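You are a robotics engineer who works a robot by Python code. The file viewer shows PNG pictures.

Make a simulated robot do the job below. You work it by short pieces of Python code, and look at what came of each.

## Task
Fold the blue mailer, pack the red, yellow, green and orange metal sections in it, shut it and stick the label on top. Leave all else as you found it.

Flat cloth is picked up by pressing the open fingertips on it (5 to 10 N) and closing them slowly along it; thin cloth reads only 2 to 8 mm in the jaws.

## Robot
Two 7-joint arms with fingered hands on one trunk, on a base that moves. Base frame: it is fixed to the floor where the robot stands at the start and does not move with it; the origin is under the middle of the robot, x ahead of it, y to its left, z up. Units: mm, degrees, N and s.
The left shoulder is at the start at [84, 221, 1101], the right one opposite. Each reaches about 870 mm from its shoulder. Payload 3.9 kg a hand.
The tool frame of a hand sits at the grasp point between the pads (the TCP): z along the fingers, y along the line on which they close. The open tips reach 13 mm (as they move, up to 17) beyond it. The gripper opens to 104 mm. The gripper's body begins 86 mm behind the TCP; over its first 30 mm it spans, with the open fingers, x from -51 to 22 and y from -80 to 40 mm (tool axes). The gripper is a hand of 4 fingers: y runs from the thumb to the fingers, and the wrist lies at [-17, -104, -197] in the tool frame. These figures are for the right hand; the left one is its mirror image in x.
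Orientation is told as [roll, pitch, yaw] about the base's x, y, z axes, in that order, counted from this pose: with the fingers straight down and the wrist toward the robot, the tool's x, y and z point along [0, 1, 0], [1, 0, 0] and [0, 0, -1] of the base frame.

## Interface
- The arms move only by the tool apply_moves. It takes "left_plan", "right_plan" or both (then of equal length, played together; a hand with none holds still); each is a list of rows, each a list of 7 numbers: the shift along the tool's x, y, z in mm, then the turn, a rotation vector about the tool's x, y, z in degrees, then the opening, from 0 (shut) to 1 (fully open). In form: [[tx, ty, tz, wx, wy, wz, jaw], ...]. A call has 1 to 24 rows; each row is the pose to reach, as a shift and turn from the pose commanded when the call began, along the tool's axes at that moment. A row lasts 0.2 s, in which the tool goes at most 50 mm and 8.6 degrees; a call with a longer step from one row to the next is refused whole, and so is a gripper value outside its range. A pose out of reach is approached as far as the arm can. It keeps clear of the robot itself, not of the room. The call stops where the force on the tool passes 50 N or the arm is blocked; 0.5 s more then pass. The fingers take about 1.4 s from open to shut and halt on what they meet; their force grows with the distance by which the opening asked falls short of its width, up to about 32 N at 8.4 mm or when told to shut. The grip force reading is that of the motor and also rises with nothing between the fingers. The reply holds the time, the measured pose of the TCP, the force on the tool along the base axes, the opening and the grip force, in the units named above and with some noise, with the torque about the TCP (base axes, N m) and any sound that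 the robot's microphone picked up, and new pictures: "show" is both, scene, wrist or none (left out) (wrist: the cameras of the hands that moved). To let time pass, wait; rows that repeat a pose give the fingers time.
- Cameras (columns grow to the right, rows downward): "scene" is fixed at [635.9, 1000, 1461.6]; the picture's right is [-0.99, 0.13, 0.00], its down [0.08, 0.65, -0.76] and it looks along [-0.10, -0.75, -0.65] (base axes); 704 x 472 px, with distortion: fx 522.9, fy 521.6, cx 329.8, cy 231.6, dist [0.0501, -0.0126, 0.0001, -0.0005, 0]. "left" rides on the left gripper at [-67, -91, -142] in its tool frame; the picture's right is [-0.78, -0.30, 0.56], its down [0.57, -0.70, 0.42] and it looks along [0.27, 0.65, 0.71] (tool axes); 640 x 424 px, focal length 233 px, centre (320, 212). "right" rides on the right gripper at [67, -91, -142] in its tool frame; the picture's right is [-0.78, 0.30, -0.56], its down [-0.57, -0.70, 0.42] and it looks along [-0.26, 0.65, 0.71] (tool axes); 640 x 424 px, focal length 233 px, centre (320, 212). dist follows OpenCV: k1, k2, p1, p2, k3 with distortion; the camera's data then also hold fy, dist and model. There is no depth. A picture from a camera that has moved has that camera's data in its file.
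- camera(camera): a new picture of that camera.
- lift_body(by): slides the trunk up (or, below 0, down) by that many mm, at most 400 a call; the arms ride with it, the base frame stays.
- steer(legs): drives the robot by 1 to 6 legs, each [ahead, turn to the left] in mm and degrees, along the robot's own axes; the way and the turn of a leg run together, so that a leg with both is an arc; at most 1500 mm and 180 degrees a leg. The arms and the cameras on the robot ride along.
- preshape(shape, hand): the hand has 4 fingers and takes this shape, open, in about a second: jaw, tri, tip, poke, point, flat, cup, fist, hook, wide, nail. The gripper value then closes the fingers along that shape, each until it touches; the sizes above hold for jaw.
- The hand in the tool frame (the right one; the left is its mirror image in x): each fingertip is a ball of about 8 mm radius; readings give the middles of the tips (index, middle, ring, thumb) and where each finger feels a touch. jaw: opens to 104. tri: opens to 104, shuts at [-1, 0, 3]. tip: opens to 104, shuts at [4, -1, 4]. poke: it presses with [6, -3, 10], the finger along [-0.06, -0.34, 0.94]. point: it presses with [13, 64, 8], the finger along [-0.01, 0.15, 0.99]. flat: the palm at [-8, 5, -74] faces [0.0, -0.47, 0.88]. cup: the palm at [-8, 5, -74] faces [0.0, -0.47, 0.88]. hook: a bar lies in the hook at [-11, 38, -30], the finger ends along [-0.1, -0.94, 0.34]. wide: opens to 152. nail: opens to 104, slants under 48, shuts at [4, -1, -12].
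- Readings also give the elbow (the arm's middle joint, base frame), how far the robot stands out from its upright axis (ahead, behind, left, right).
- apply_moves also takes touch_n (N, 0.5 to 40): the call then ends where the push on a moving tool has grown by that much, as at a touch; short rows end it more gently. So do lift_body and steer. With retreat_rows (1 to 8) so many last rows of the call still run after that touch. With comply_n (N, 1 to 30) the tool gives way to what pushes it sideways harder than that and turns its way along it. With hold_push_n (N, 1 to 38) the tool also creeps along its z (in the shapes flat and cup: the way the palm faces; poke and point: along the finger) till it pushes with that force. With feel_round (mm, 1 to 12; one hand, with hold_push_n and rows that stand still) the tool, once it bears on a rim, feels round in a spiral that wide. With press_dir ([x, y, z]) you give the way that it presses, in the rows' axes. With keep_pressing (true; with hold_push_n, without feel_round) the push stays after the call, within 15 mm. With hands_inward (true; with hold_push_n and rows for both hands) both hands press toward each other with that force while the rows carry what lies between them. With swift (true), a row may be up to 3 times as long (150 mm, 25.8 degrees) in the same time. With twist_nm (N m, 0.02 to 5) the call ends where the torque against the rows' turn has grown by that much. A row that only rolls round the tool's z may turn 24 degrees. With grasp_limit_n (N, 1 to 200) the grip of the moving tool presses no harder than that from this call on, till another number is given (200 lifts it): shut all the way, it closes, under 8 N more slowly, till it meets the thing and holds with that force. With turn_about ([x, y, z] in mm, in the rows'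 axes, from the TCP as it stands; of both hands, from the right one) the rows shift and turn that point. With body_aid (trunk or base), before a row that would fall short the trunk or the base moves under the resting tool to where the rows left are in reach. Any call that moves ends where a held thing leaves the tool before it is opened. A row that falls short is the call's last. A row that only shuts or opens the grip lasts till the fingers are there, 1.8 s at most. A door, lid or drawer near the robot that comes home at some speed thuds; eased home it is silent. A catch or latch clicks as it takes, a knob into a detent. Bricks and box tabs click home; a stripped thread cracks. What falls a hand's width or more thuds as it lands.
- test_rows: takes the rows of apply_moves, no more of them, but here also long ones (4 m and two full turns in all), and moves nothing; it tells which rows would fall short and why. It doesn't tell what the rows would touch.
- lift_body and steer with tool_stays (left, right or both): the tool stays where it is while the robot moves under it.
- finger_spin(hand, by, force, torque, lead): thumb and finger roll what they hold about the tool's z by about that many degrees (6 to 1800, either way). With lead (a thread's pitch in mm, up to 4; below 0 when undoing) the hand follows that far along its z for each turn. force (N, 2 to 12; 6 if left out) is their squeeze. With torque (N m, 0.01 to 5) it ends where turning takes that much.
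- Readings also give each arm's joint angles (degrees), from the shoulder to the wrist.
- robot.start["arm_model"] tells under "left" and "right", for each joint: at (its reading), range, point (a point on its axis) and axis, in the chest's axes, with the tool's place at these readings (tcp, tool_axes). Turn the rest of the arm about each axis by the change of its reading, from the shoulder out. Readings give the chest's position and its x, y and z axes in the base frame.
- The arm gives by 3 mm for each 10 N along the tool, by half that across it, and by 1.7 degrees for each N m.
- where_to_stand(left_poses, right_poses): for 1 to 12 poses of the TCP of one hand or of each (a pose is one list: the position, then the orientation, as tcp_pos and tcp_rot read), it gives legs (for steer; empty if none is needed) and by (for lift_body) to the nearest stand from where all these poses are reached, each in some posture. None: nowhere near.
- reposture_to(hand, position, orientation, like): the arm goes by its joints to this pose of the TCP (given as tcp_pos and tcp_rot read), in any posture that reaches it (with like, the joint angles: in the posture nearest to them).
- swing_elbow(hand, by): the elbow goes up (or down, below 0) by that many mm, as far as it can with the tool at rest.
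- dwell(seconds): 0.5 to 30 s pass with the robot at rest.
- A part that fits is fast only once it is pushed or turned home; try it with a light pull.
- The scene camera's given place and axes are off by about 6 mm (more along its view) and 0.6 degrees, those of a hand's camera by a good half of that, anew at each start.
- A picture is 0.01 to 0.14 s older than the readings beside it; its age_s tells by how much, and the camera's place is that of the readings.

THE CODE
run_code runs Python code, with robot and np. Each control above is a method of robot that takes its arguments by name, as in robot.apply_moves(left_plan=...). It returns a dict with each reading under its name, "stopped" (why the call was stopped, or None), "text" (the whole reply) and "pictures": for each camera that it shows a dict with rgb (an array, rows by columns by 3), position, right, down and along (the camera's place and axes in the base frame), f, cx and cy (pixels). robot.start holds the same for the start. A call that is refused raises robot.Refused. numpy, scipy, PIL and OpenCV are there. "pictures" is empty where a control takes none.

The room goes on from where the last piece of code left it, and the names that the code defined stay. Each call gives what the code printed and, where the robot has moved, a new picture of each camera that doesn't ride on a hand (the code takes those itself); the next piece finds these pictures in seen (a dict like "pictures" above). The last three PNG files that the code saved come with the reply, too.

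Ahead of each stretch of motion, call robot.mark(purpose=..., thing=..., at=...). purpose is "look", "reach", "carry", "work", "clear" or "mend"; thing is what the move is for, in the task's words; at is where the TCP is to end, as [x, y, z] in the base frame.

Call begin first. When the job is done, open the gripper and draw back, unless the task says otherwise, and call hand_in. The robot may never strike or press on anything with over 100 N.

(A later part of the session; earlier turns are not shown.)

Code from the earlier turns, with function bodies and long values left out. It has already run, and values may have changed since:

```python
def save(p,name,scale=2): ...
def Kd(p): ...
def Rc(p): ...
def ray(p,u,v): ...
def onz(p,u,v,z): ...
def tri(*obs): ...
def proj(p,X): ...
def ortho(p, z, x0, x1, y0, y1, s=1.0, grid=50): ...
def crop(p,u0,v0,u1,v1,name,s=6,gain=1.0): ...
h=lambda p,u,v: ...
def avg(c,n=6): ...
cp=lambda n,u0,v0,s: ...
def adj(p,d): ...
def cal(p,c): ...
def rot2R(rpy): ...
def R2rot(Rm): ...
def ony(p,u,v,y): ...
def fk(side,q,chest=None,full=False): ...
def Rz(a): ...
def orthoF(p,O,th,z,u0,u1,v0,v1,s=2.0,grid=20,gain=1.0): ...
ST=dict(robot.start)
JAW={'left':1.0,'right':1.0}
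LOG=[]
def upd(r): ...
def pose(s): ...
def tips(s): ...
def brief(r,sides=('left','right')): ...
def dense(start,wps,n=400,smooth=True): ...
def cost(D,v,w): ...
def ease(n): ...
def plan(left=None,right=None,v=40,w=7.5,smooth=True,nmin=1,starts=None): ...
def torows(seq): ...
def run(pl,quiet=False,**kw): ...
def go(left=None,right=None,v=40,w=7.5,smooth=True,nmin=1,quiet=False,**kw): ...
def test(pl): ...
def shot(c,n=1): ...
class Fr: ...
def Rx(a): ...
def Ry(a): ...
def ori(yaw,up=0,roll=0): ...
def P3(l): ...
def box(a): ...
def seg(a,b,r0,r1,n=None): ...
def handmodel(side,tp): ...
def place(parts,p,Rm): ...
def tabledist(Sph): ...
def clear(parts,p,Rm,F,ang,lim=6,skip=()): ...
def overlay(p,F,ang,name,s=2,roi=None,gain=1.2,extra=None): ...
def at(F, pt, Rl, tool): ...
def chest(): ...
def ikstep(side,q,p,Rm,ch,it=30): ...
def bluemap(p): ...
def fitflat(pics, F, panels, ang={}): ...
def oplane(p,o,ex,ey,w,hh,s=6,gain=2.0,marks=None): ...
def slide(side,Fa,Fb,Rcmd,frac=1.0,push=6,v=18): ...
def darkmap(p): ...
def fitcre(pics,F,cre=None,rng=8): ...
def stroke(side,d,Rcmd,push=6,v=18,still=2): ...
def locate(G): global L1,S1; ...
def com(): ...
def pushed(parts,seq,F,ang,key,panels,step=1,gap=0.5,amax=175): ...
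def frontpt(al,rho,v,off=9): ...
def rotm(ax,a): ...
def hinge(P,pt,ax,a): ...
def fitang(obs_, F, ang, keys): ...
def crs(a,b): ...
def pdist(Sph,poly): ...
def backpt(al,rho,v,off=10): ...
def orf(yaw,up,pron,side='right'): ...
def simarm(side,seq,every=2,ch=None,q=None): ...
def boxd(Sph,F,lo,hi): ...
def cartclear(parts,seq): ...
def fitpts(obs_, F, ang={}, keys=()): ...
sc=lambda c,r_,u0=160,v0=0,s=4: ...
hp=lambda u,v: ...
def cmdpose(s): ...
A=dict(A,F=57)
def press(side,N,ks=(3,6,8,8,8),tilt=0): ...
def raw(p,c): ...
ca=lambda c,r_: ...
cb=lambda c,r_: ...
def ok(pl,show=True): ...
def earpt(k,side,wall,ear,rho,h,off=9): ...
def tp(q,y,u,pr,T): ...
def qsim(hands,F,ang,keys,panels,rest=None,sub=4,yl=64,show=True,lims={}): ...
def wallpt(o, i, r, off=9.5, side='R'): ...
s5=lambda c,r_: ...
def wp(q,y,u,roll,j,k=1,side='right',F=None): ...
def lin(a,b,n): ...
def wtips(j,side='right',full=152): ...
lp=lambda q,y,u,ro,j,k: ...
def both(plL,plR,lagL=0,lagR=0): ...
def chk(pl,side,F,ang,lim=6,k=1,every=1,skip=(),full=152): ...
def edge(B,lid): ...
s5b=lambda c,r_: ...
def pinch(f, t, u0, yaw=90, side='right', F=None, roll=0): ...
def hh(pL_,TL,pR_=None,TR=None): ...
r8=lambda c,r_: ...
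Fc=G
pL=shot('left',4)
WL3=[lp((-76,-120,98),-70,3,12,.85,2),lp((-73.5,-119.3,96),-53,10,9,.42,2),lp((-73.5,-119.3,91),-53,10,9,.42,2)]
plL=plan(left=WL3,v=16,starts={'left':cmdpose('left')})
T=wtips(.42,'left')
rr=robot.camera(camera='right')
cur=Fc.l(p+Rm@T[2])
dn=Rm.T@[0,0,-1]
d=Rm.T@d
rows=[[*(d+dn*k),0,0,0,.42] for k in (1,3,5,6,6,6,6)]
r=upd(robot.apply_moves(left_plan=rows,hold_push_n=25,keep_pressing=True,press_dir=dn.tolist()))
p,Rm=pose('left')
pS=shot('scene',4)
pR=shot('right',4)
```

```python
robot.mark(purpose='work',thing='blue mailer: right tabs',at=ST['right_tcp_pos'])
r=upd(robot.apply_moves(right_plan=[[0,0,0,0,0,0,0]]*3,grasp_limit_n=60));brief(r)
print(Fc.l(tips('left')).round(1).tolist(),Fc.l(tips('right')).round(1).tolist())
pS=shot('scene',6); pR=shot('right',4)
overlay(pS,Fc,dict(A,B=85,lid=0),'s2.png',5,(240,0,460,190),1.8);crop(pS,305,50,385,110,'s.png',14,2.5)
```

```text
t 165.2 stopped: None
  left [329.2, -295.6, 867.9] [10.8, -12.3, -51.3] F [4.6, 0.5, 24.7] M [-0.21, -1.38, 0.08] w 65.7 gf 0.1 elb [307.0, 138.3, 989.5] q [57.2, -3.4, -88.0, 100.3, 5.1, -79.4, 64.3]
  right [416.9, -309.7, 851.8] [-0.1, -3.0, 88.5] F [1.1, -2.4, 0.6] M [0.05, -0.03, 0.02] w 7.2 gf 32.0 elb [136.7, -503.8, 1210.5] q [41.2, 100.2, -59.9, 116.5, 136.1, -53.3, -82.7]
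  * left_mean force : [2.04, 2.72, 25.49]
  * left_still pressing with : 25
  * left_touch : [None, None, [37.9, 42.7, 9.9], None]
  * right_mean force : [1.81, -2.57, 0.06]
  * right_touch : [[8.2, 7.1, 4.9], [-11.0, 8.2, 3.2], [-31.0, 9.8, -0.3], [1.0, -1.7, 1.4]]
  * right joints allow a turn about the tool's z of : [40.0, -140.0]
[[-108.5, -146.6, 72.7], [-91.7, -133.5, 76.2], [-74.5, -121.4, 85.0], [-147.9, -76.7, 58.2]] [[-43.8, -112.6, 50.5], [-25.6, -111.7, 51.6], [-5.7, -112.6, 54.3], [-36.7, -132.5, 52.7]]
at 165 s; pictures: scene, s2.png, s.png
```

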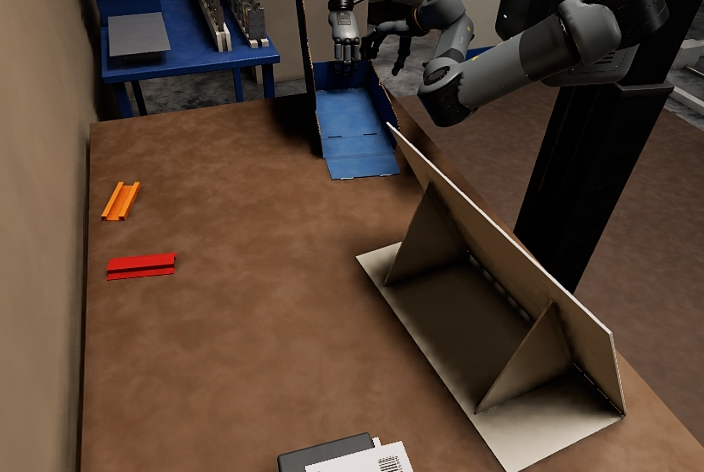

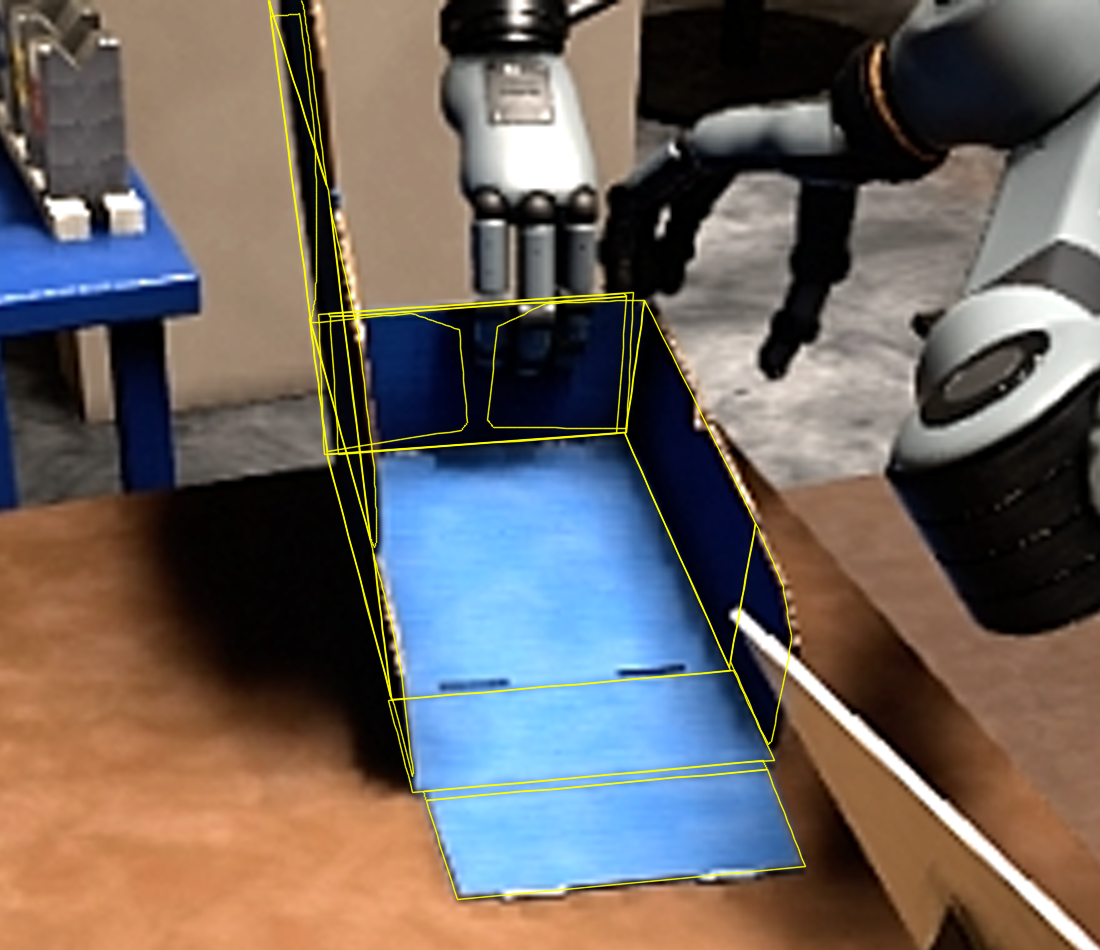

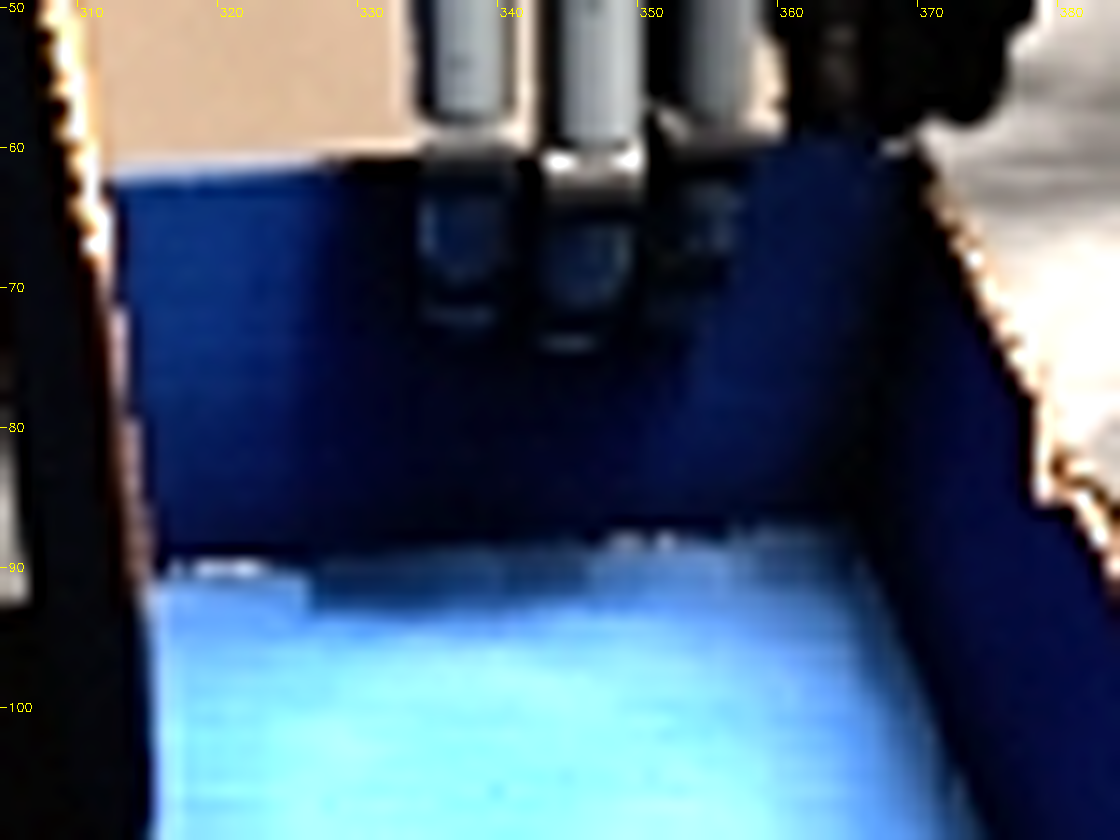

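```python
robot.mark(purpose='work',thing='blue mailer: right tabs',at=ST['left_tcp_pos'])
r=upd(robot.apply_moves(right_plan=[[0,0,0,0,0,0,0]]*1,grasp_limit_n=10));brief(r,['right'])
Rm=pose('left')[1];dn=Rm.T@[0,0,-1]
r=upd(robot.apply_moves(left_plan=[[*(dn*k),0,0,0,.42] for k in (2,4,4,4,4)],hold_push_n=38,keep_pressing=True,press_dir=dn.tolist()));brief(r)
print(Fc.l(tips('left')).round(1).tolist(),Fc.l(tips('right')).round(1).tolist())
p,Rm=pose('left');print('ltouch',[Fc.l(p+Rm@np.array(t)).round(1).tolist() for t in ST['left_touch'] if t is not None],ST['left_fingertips'])
pS=shot('scene',6); pR=shot('right',4)
overlay(pS,Fc,dict(A,B=85,lid=0),'s2.png',5,(240,0,460,190),1.8);crop(pS,305,50,385,110,'s.png',14,2.5)
```

```text
t 165.9 stopped: None
  right [417.0, -309.4, 852.1] [-0.1, -3.0, 88.5] F [1.3, -2.1, 0.0] M [-0.01, 0.0, 0.08] w 7.6 gf 13.3 elb [136.7, -503.8, 1210.5] q [41.2, 100.2, -59.9, 116.5, 136.1, -53.3, -82.6]
  * left_mean force : [4.18, 0.66, 24.39]
  * left_still pressing with : 25
  * left_touch : [None, None, [36.5, 41.2, 8.3], None]
  * right_mean force : [0.93, -2.26, -0.27]
  * right_touch : [[7.9, 6.4, 4.3], [-11.6, 8.8, 3.6], [-31.0, 8.8, 0.5], [0.6, -2.1, 1.3]]
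  * right joints allow a turn about the tool's z of : [40.0, -140.0]
t 167.4 stopped: None
  left [330.1, -295.9, 865.9] [11.3, -13.7, -51.4] F [2.8, 2.7, 39.0] M [-0.39, -2.1, 0.2] w 65.6 gf 0.0 elb [304.3, 136.9, 986.9] q [56.8, -3.3, -89.1, 99.9, 2.8, -78.8, 65.3]
  right [416.8, -308.6, 852.0] [-0.4, -2.9, 88.4] F [2.3, -2.4, 0.5] M [-0.01, 0.02, 0.0] w 7.6 gf 10.0 elb [136.7, -503.8, 1210.5] q [41.3, 100.1, -59.9, 116.5, 135.9, -53.2, -82.5]
  * left_mean force : [3.85, 2.64, 37.26]
  * left_still pressing with : 38
  * left_touch : [None, None, [35.7, 42.5, 8.0], None]
  * right_mean force : [2.21, -2.68, -0.08]
  * right_touch : [[7.8, 5.5, 3.7], [-12.2, 6.8, 4.0], [-31.8, 8.7, 0.8], [0.4, -3.5, 1.4]]
  * left joints allow a turn about the tool's z of : [110.0, -20.0]
[[-107.7, -146.9, 71.6], [-90.9, -133.7, 75.3], [-75.2, -121.0, 84.2], [-146.7, -77.2, 55.3]] [[-43.9, -111.5, 50.7], [-25.4, -110.8, 49.2], [-5.7, -111.5, 54.7], [-37.7, -132.9, 51.6]]
ltouch [[-69.4, -120.2, 77.3]] [[-11.0, 39.6, 4.0], [10.6, 40.0, 4.5], [32.2, 41.4, -0.2], [-0.1, -41.2, 3.2]]
at 167 s; pictures: scene, s2.png, s.png
```

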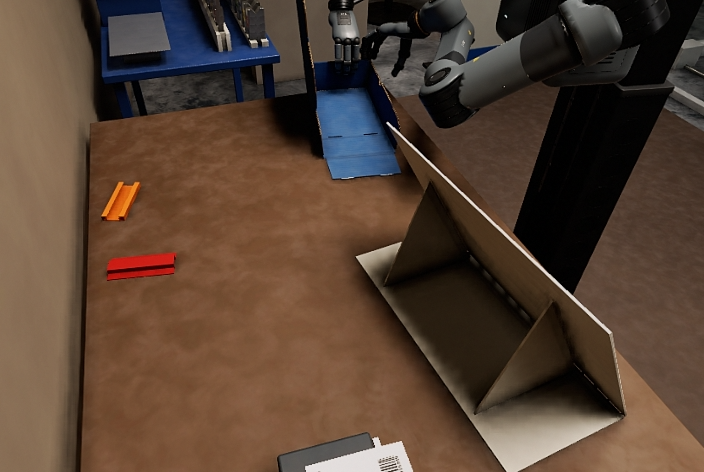

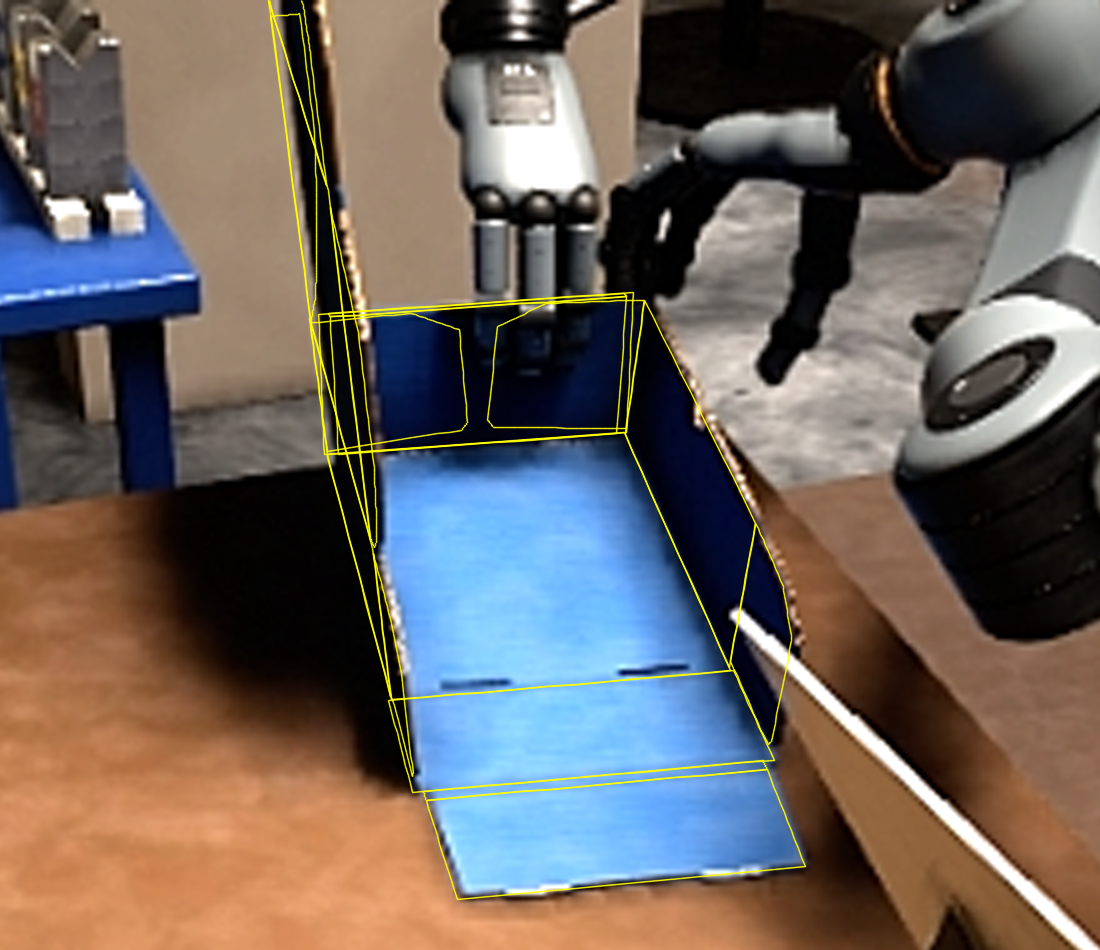

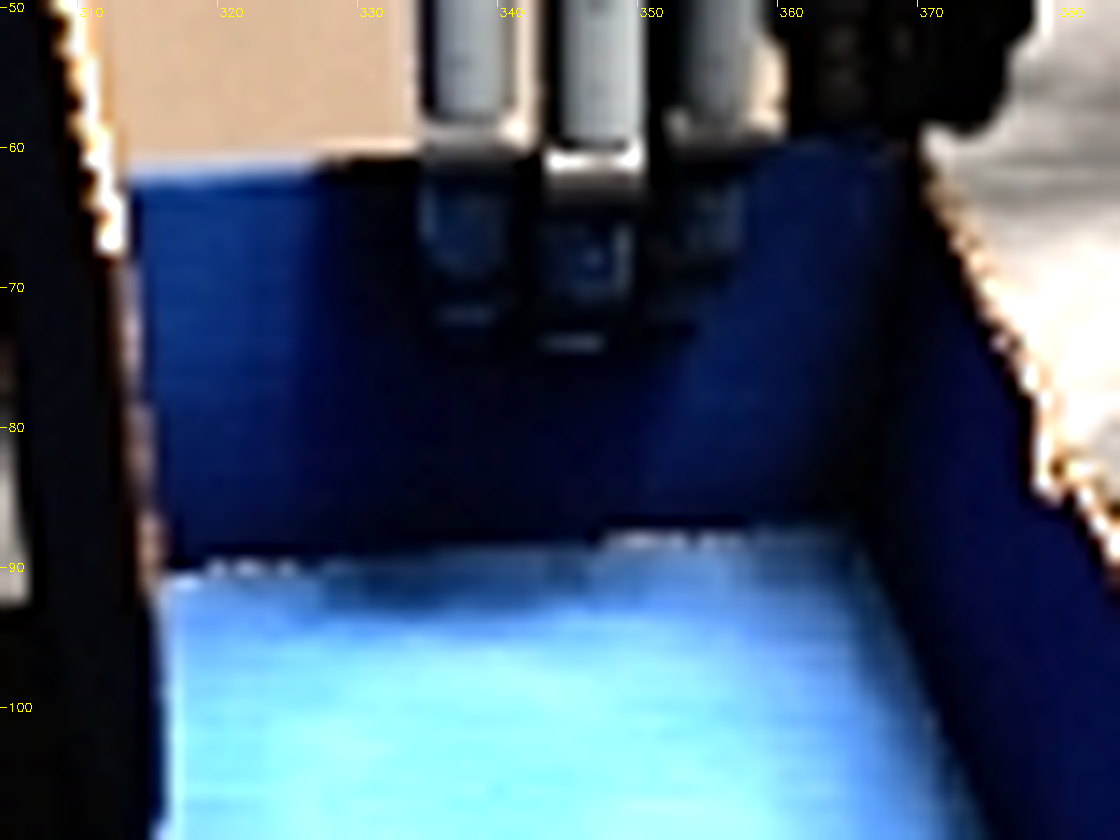

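```python
import re
for l in LOG:
    m=[x for x in l['text'].split('\n') if re.search('click|sound|hear|thud|micro',x,re.I)]
    if m: print(l['clock'],m)
print(LOG[-1]['text'])
pL=shot('left',4);overlay(pL,Fc,None,'l.png',gain=2);overlay(pR,Fc,None,'r.png',gain=2)
```

```text
clock: 167.4
left_tcp_pos: [330.1, -295.9, 865.9]
left_tcp_rot: [11.3, -13.7, -51.4]
left_ft_force: [2.8, 2.7, 39.0]
left_mean force: [3.85, 2.64, 37.26]
left_still pressing with: 38
left_moment: [-0.39, -2.1, 0.2]
left_grip_width: 65.6
left_finger_force: 0.0
left_shape: wide
left_fingertips: [[-11.0, 39.6, 4.0], [10.6, 40.0, 4.5], [32.2, 41.4, -0.2], [-0.1, -41.2, 3.2]]
left_touch: [-, -, [35.7, 42.5, 8.0], -]
left_joint angles: [56.8, -3.3, -89.1, 99.9, 2.8, -78.8, 65.3]
left_elbow: [304.3, 136.9, 986.9]
right_tcp_pos: [416.8, -308.6, 852.0]
right_tcp_rot: [-0.4, -2.9, 88.4]
right_ft_force: [2.3, -2.4, 0.5]
right_mean force: [2.21, -2.68, -0.08]
right_moment: [-0.01, 0.02, 0.0]
right_grip_width: 7.6
right_finger_force: 10.0
right_shape: wide
right_fingertips: [[7.3, 12.2, 4.1], [-11.1, 13.9, 5.8], [-30.8, 14.6, 0.5], [-0.1, -8.7, 2.2]]
right_touch: [[7.8, 5.5, 3.7], [-12.2, 6.8, 4.0], [-31.8, 8.7, 0.8], [0.4, -3.5, 1.4]]
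right_joint angles: [41.3, 100.1, -59.9, 116.5, 135.9, -53.2, -82.5]
right_elbow: [136.7, -503.8, 1210.5]
left joints allow a turn about the tool's z of: [110.0, -20.0]
trunk travel left (down, up): [-607.0, 333.0]
robot x, y, heading: [0.6, 2.1, 0.1]
stands out: [470.0, 235.0, 298.0, 573.0]
chest position: [-3.1, 2.4, 1158.6]
chest axes: [[1.0, 0.0002, 0.002], [-0.0002, 1.0, -0.0023], [-0.002, 0.0023, 1.0]]
at 167 s; pictures: l.png, r.png
```

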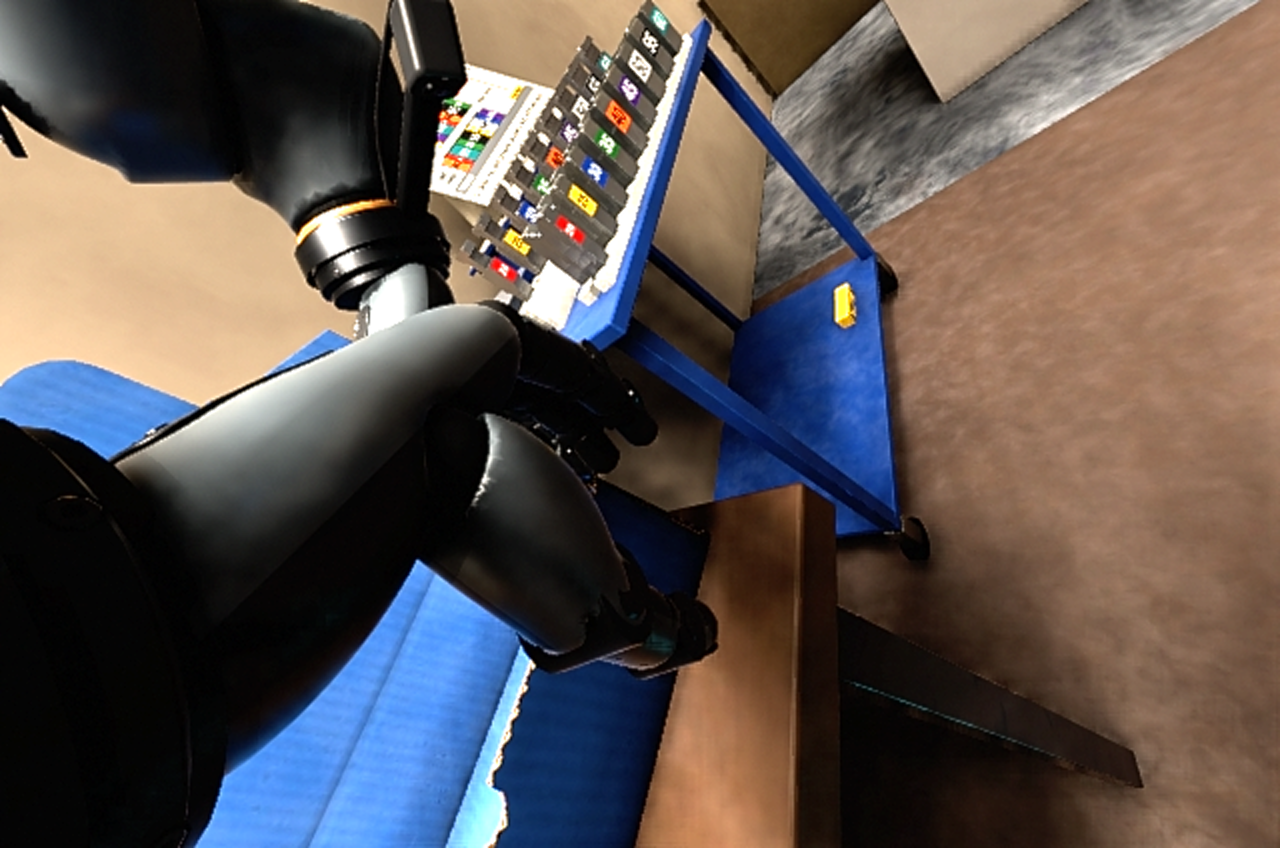

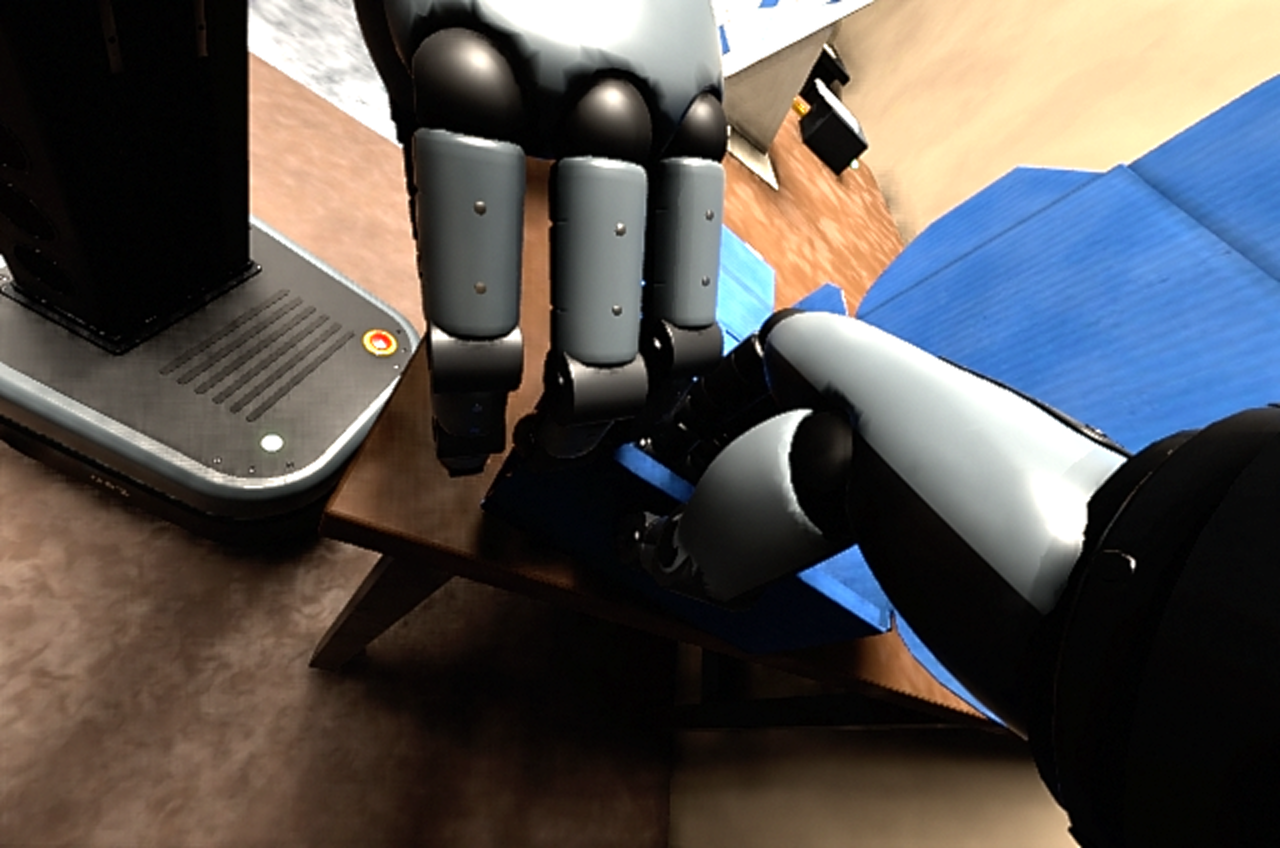

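```python
PY2=pL
pS=shot('scene',16); pR=shot('right',10)
crop(pS,312,82,366,96,'s.png',22,2.0);crop(pR,385,270,460,335,'r.png',14,2.2)
np.set_printoptions(linewidth=220)
print(pS['rgb'][85:94,314:360,0].astype(int))
```

```text
[[13 22  7  3  2  2  2  3  2  2  2  2  2  2  1  2  1  1  1  1  1  1  1  1  1  1  1  1  1  1  2  2  2  1  1  1  1  2  2  1  2  2  2  1  1  1]
 [12 33 14  4  2  3  2  3  2  2  2  2  1  1  1  0  1  1  1  1  1  1  1  0  1  0  0  0  1  1  1  1  2  2  1  1  2  3  3  2  2  2  2  1  1  0]
 [11 61 32  3  3  2  2  2  2  1  2  2  1  0  0  0  1  1  0  0  0  0  0  0  0  0  0  0  0  0  0  0  0  1  0  0  0  0  0  0  0  0  0  0  1  7]
 [10 57 31  4  3  3  3  3  2  2  2  2  1  1  0  0  0  0  0  0  0  0  0  0  0  0  0  0  0  0  0  1  2  0 23 38 55 48 39 46 21 43 33 33 17 21]
 [ 9 63 37  2  2  0  0  0  0  0  0  0  0  0  0  0  0  0  0  1  1  2  7 10 11 13 14 15 16 17 13 15 18 18 31 36 36 36 39 42 37 44 37 32 26 19]
 [ 6 48 28  0  0  9 47 27 52 36 20 39 12  6 18 17 11  7  8  9  9  9 10 12 13 13 16 18 17 20 13 14 18 28 28 28 28 32 35 37 39 39 40 33 29 21]
 [ 5 48 51 59 66 44 42 33 29 31 29 30 28 23 12  9  8  3  4  6  6  6  7  7  8 10 13 13 15 17 13 14 13 22 24 25 26 30 33 34 34 36 38 32 28 21]
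 [ 3 28 61 56 49 41 38 36 33 30 30 29 28 25 15 12 12  6  6  6  4  5  8 11 13 13 13 13 15 19 21 22 21 25 29 29 29 35 37 38 38 38 39 36 34 30]
 [ 2 11 51 53 46 41 40 39 38 38 36 31 27 24 18 16 17 15 13 12 12 13 16 21 22 20 20 21 22 27 32 36 37 32 36 35 36 39 39 39 38 39 39 38 36 34]]
at 167 s; pictures: s.png, r.png
```

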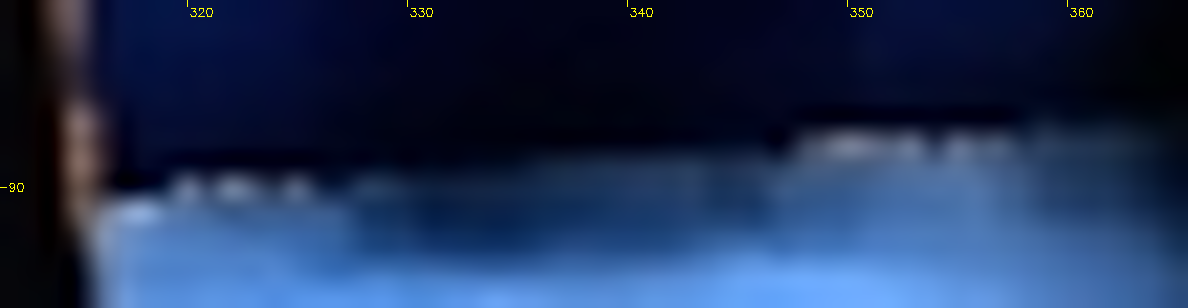

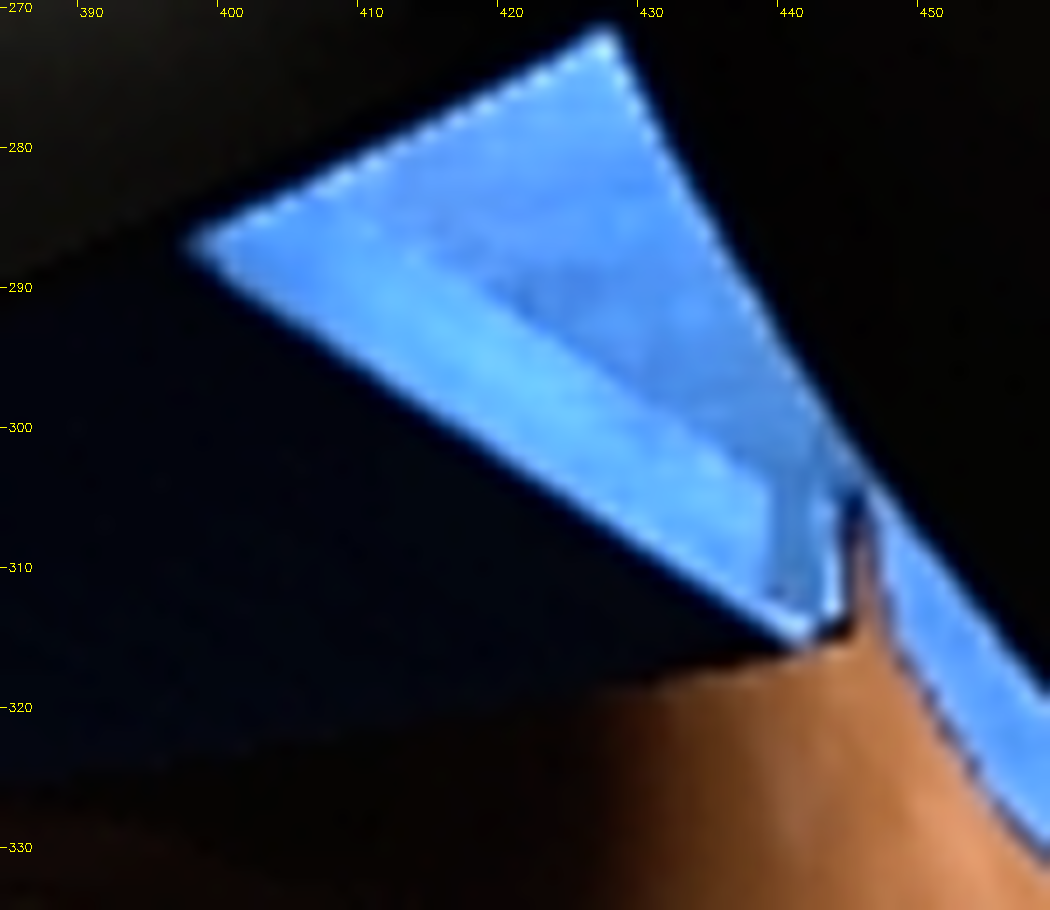

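```python
robot.mark(purpose='work',thing='blue mailer: right tabs (check that they hold)',at=ST['right_tcp_pos'])
r=upd(robot.apply_moves(right_plan=[[0,0,0,0,0,0,.24]]));JAW['right']=.24;brief(r,['right'])
pS1=shot('scene',8)
c=cmdpose('left');p,Rm=pose('left')
WL=[(p+[0,0,6],c[1],.42),(p+Fc.R@[-14,10,30],c[1],.42)]
robot.mark(purpose='clear',thing='blue mailer: right tabs',at=WL[-1][0].tolist())
r=run(plan(left=WL,v=16,starts={'left':c}));brief(r,['right'])
pS=shot('scene',8); pR=shot('right',4)
crop(pS1,305,50,385,110,'s1.png',12,2.5);crop(pS,305,50,385,110,'s.png',12,2.5);overlay(pR,Fc,None,'r.png',gain=2)
```

```text
t 169.7 stopped: None
  right [418.6, -309.5, 852.5] [-0.2, -3.0, 88.5] F [-1.1, 0.6, 0.6] M [-0.01, -0.01, 0.03] w 34.8 gf 0.2 elb [134.2, -504.6, 1204.5] q [41.2, 100.1, -59.9, 116.2, 136.1, -53.5, -82.7]
  * left_mean force : [4.99, 0.81, 38.54]
  * left_still pressing with : 38
  * left_touch : [None, None, [33.5, 42.2, 7.8], None]
  * right_mean force : [0.36, -0.48, -0.28]
  * right joints allow a turn about the tool's z of : [40.0, -140.0]
t 171.2 stopped: None
  left [314.3, -286.8, 893.6] [8.9, -9.4, -51.2] F [-0.3, 0.5, -0.1] M [-0.03, -0.05, 0.01] w 64.5 gf 0.1 elb [329.0, 137.8, 1026.1] q [64.9, -1.0, -87.1, 107.0, 14.4, -83.1, 68.7]
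  * left joints allow a turn about the tool's z of : [120.0, -30.0]
  * heard : click, click
t 171.2 stopped: None
  right [419.8, -311.8, 850.6] [-0.1, -3.1, 88.3] F [0.7, 0.5, -0.1] M [0.01, 0.0, -0.01] w 35.2 gf 0.0 elb [135.9, -502.5, 1207.2] q [41.3, 99.9, -59.9, 116.2, 136.0, -53.5, -82.6]
  * left joints allow a turn about the tool's z of : [120.0, -30.0]
  * heard : click, click
at 171 s; pictures: scene, s1.png, s.png, r.png
```

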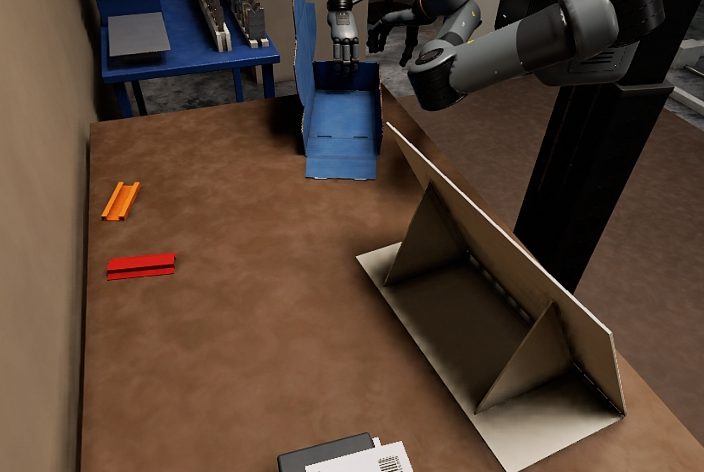

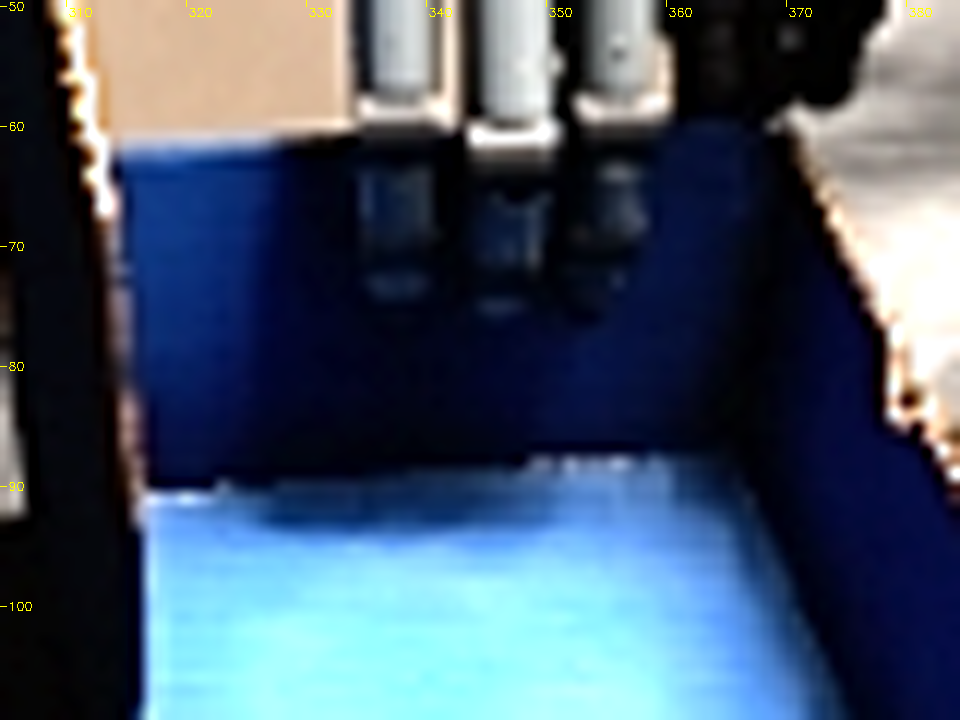

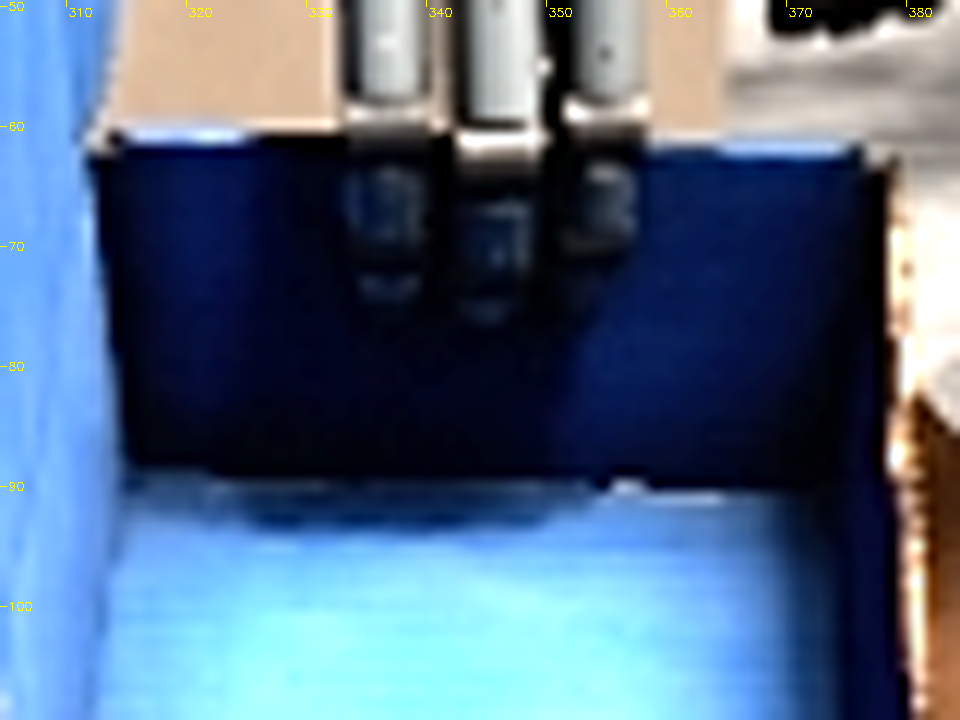

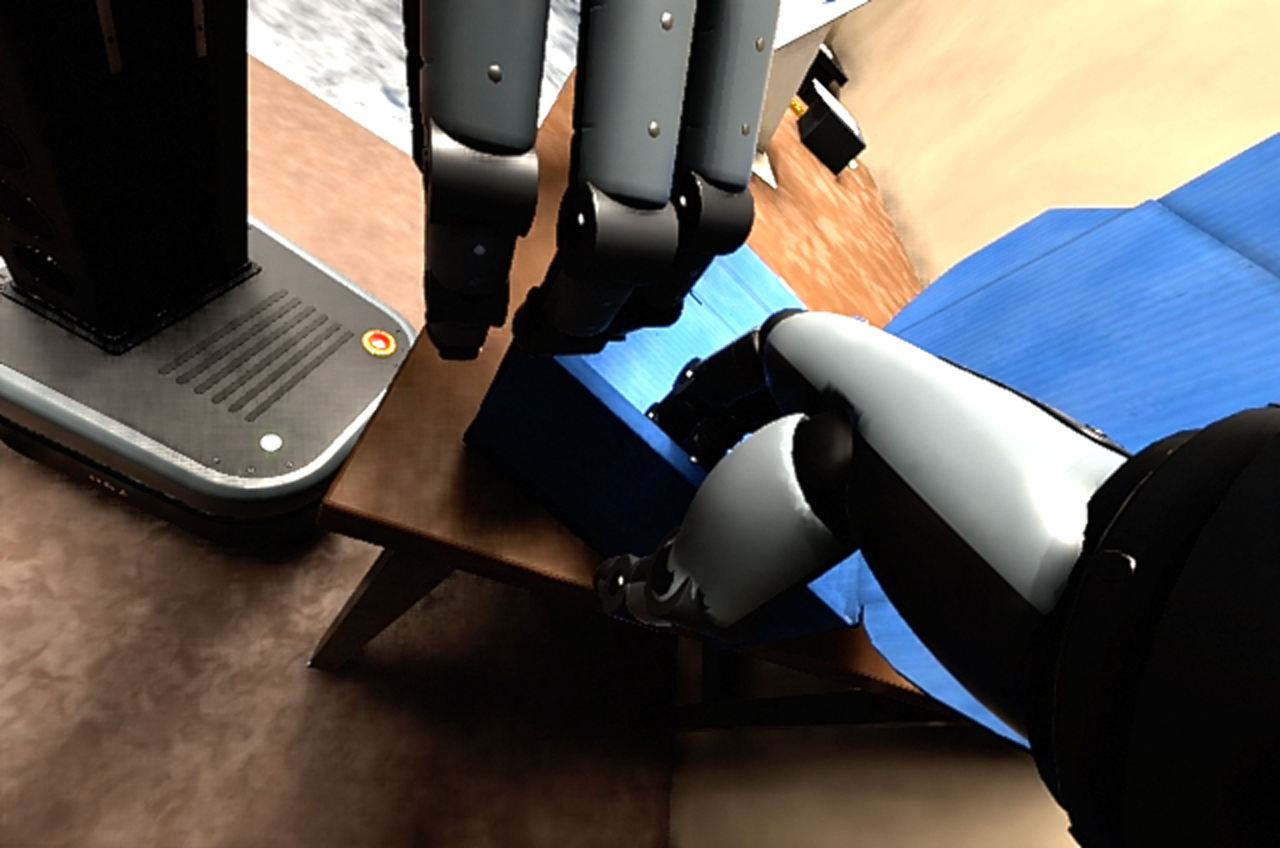

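```python
A.update(F=86,B=87,lid=0,oR=90,iR=180,sR=90,eFR=90,eBR=90)
pL=shot('left',3)
crop(pS,270,0,420,190,'s.png',6,1.6)
def fitscene(pts,keys=(),F=None,ang=None):
    G,a,res=fitpts(pts,F or Fc,ang or A,keys);print(G.o.round(1),round(G.th,1),{k:a[k] for k in keys},res);return G,a
G=Fr(450,-180,-9);overlay(pS,G,A,'s2.png',6,(270,0,420,190),1.6)
```

```text
at 171 s; pictures: s.png, s2.png
```

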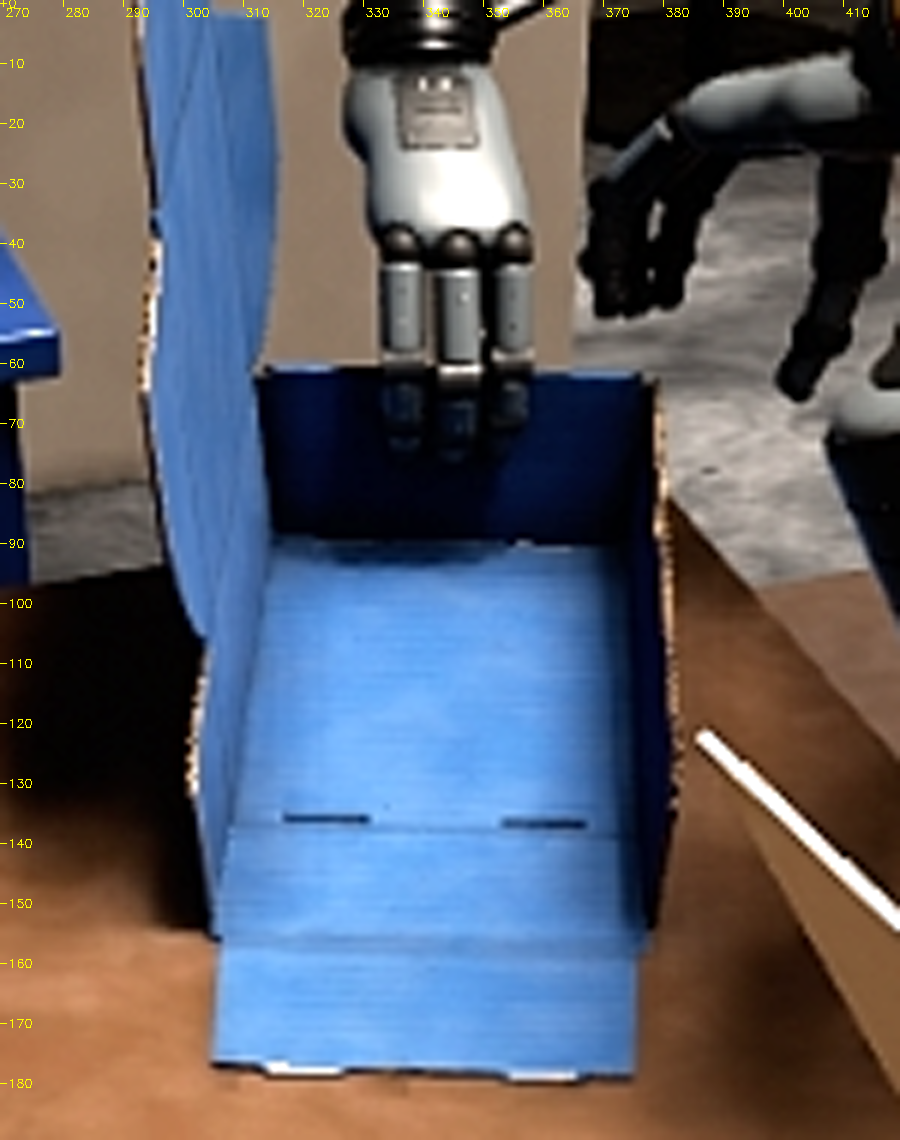

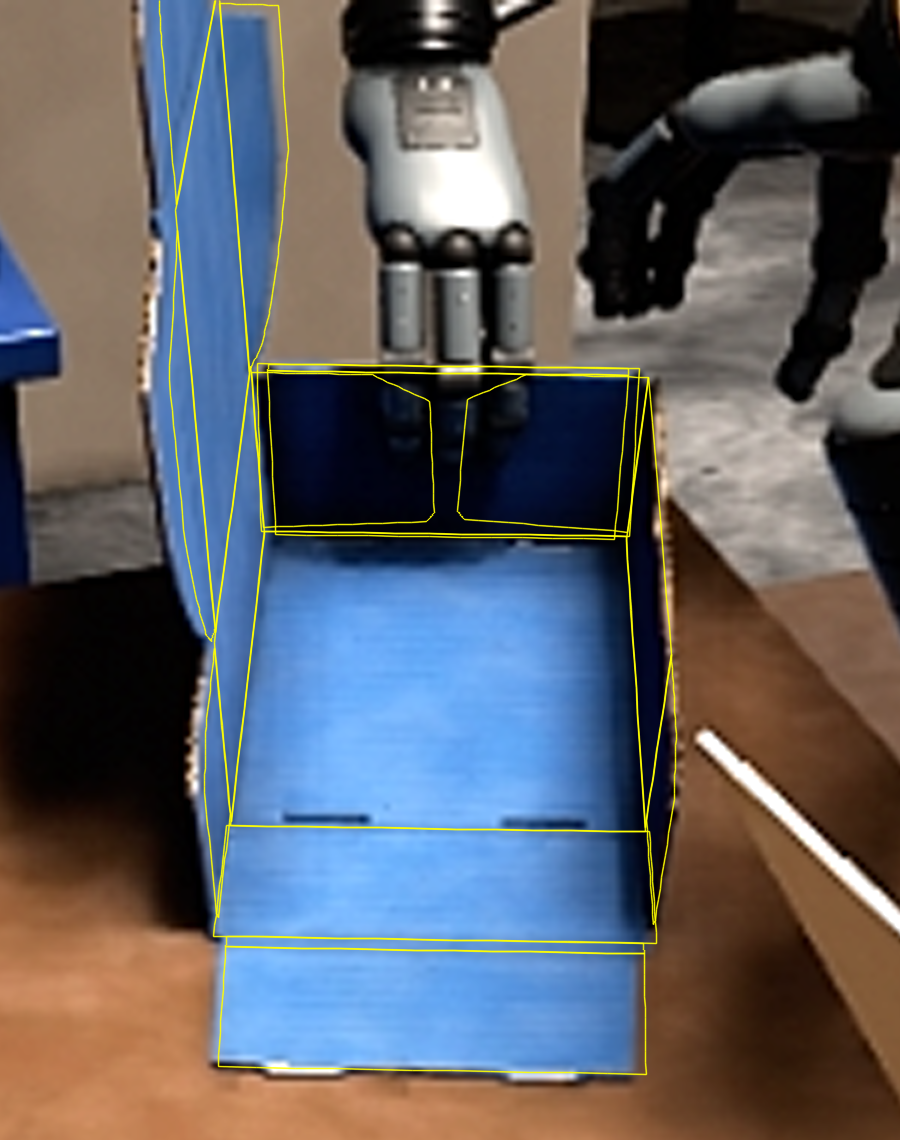

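```python
s6=lambda c,r_:(270+c/6-.5,r_/6-.5)
obs=[(pS,('iL',1),*s6(635,1074)),(pS,('iL',2),*s6(213,1063)),(pS,[-43.5,117.7,0],*s6(544,824)),(pS,[43.5,117.7,0],*s6(327,819)),(pR,('oR',0),*hp(465,440)),(pR,('oR',2),*hp(855,624)),
 (pS,('F',1),*s6(657,384)),(pS,('oR',1),*s6(642,374)),(pS,('eBL',3),*s6(193,790)),(pS,('eFL',3),*s6(675,805)),(pS,('dR',5),*s6(268,16)),(pS,('dL',5),*s6(153,245))]
G,a=fitscene(obs,('F','B','lid'),Fr(450,-180,-9))
Fc=G;A.update(a);print(Fc.l(tips('right')).round(1).tolist(),R2rot(Fc.R.T@pose('right')[1]),Fc.l(tips('left')).round(1).tolist())
overlay(pS,G,A,'s2.png',6,(270,0,420,190),1.6);overlay(pR,G,A,'r.png',gain=2)
```

```text
[ 452.6 -181.1  797.8] -9.1 {'F': np.float64(81.6), 'B': np.float64(85.6), 'lid': np.float64(1.3)} [ 0.3 -0.2 -0.7  0.4 -0.5 -0.6 -1.1 -0.4  0.   0.2 -1.6 -0.5 -0.2 -0.9 -1.3 -1.  -0.1  0.2  0.5 -0.8 -0.  -1.8  0.1 22.3]
[[-24.3, -109.1, 50.1], [-3.4, -106.1, 50.3], [16.7, -104.2, 53.9], [-8.5, -161.1, 48.1]] [-0.1 -3.1 97.4] [[-97.1, -160.6, 96.7], [-82.8, -144.7, 99.6], [-70.3, -127.8, 107.1], [-149.4, -99.0, 85.9]]
at 171 s; pictures: s2.png, r.png
```

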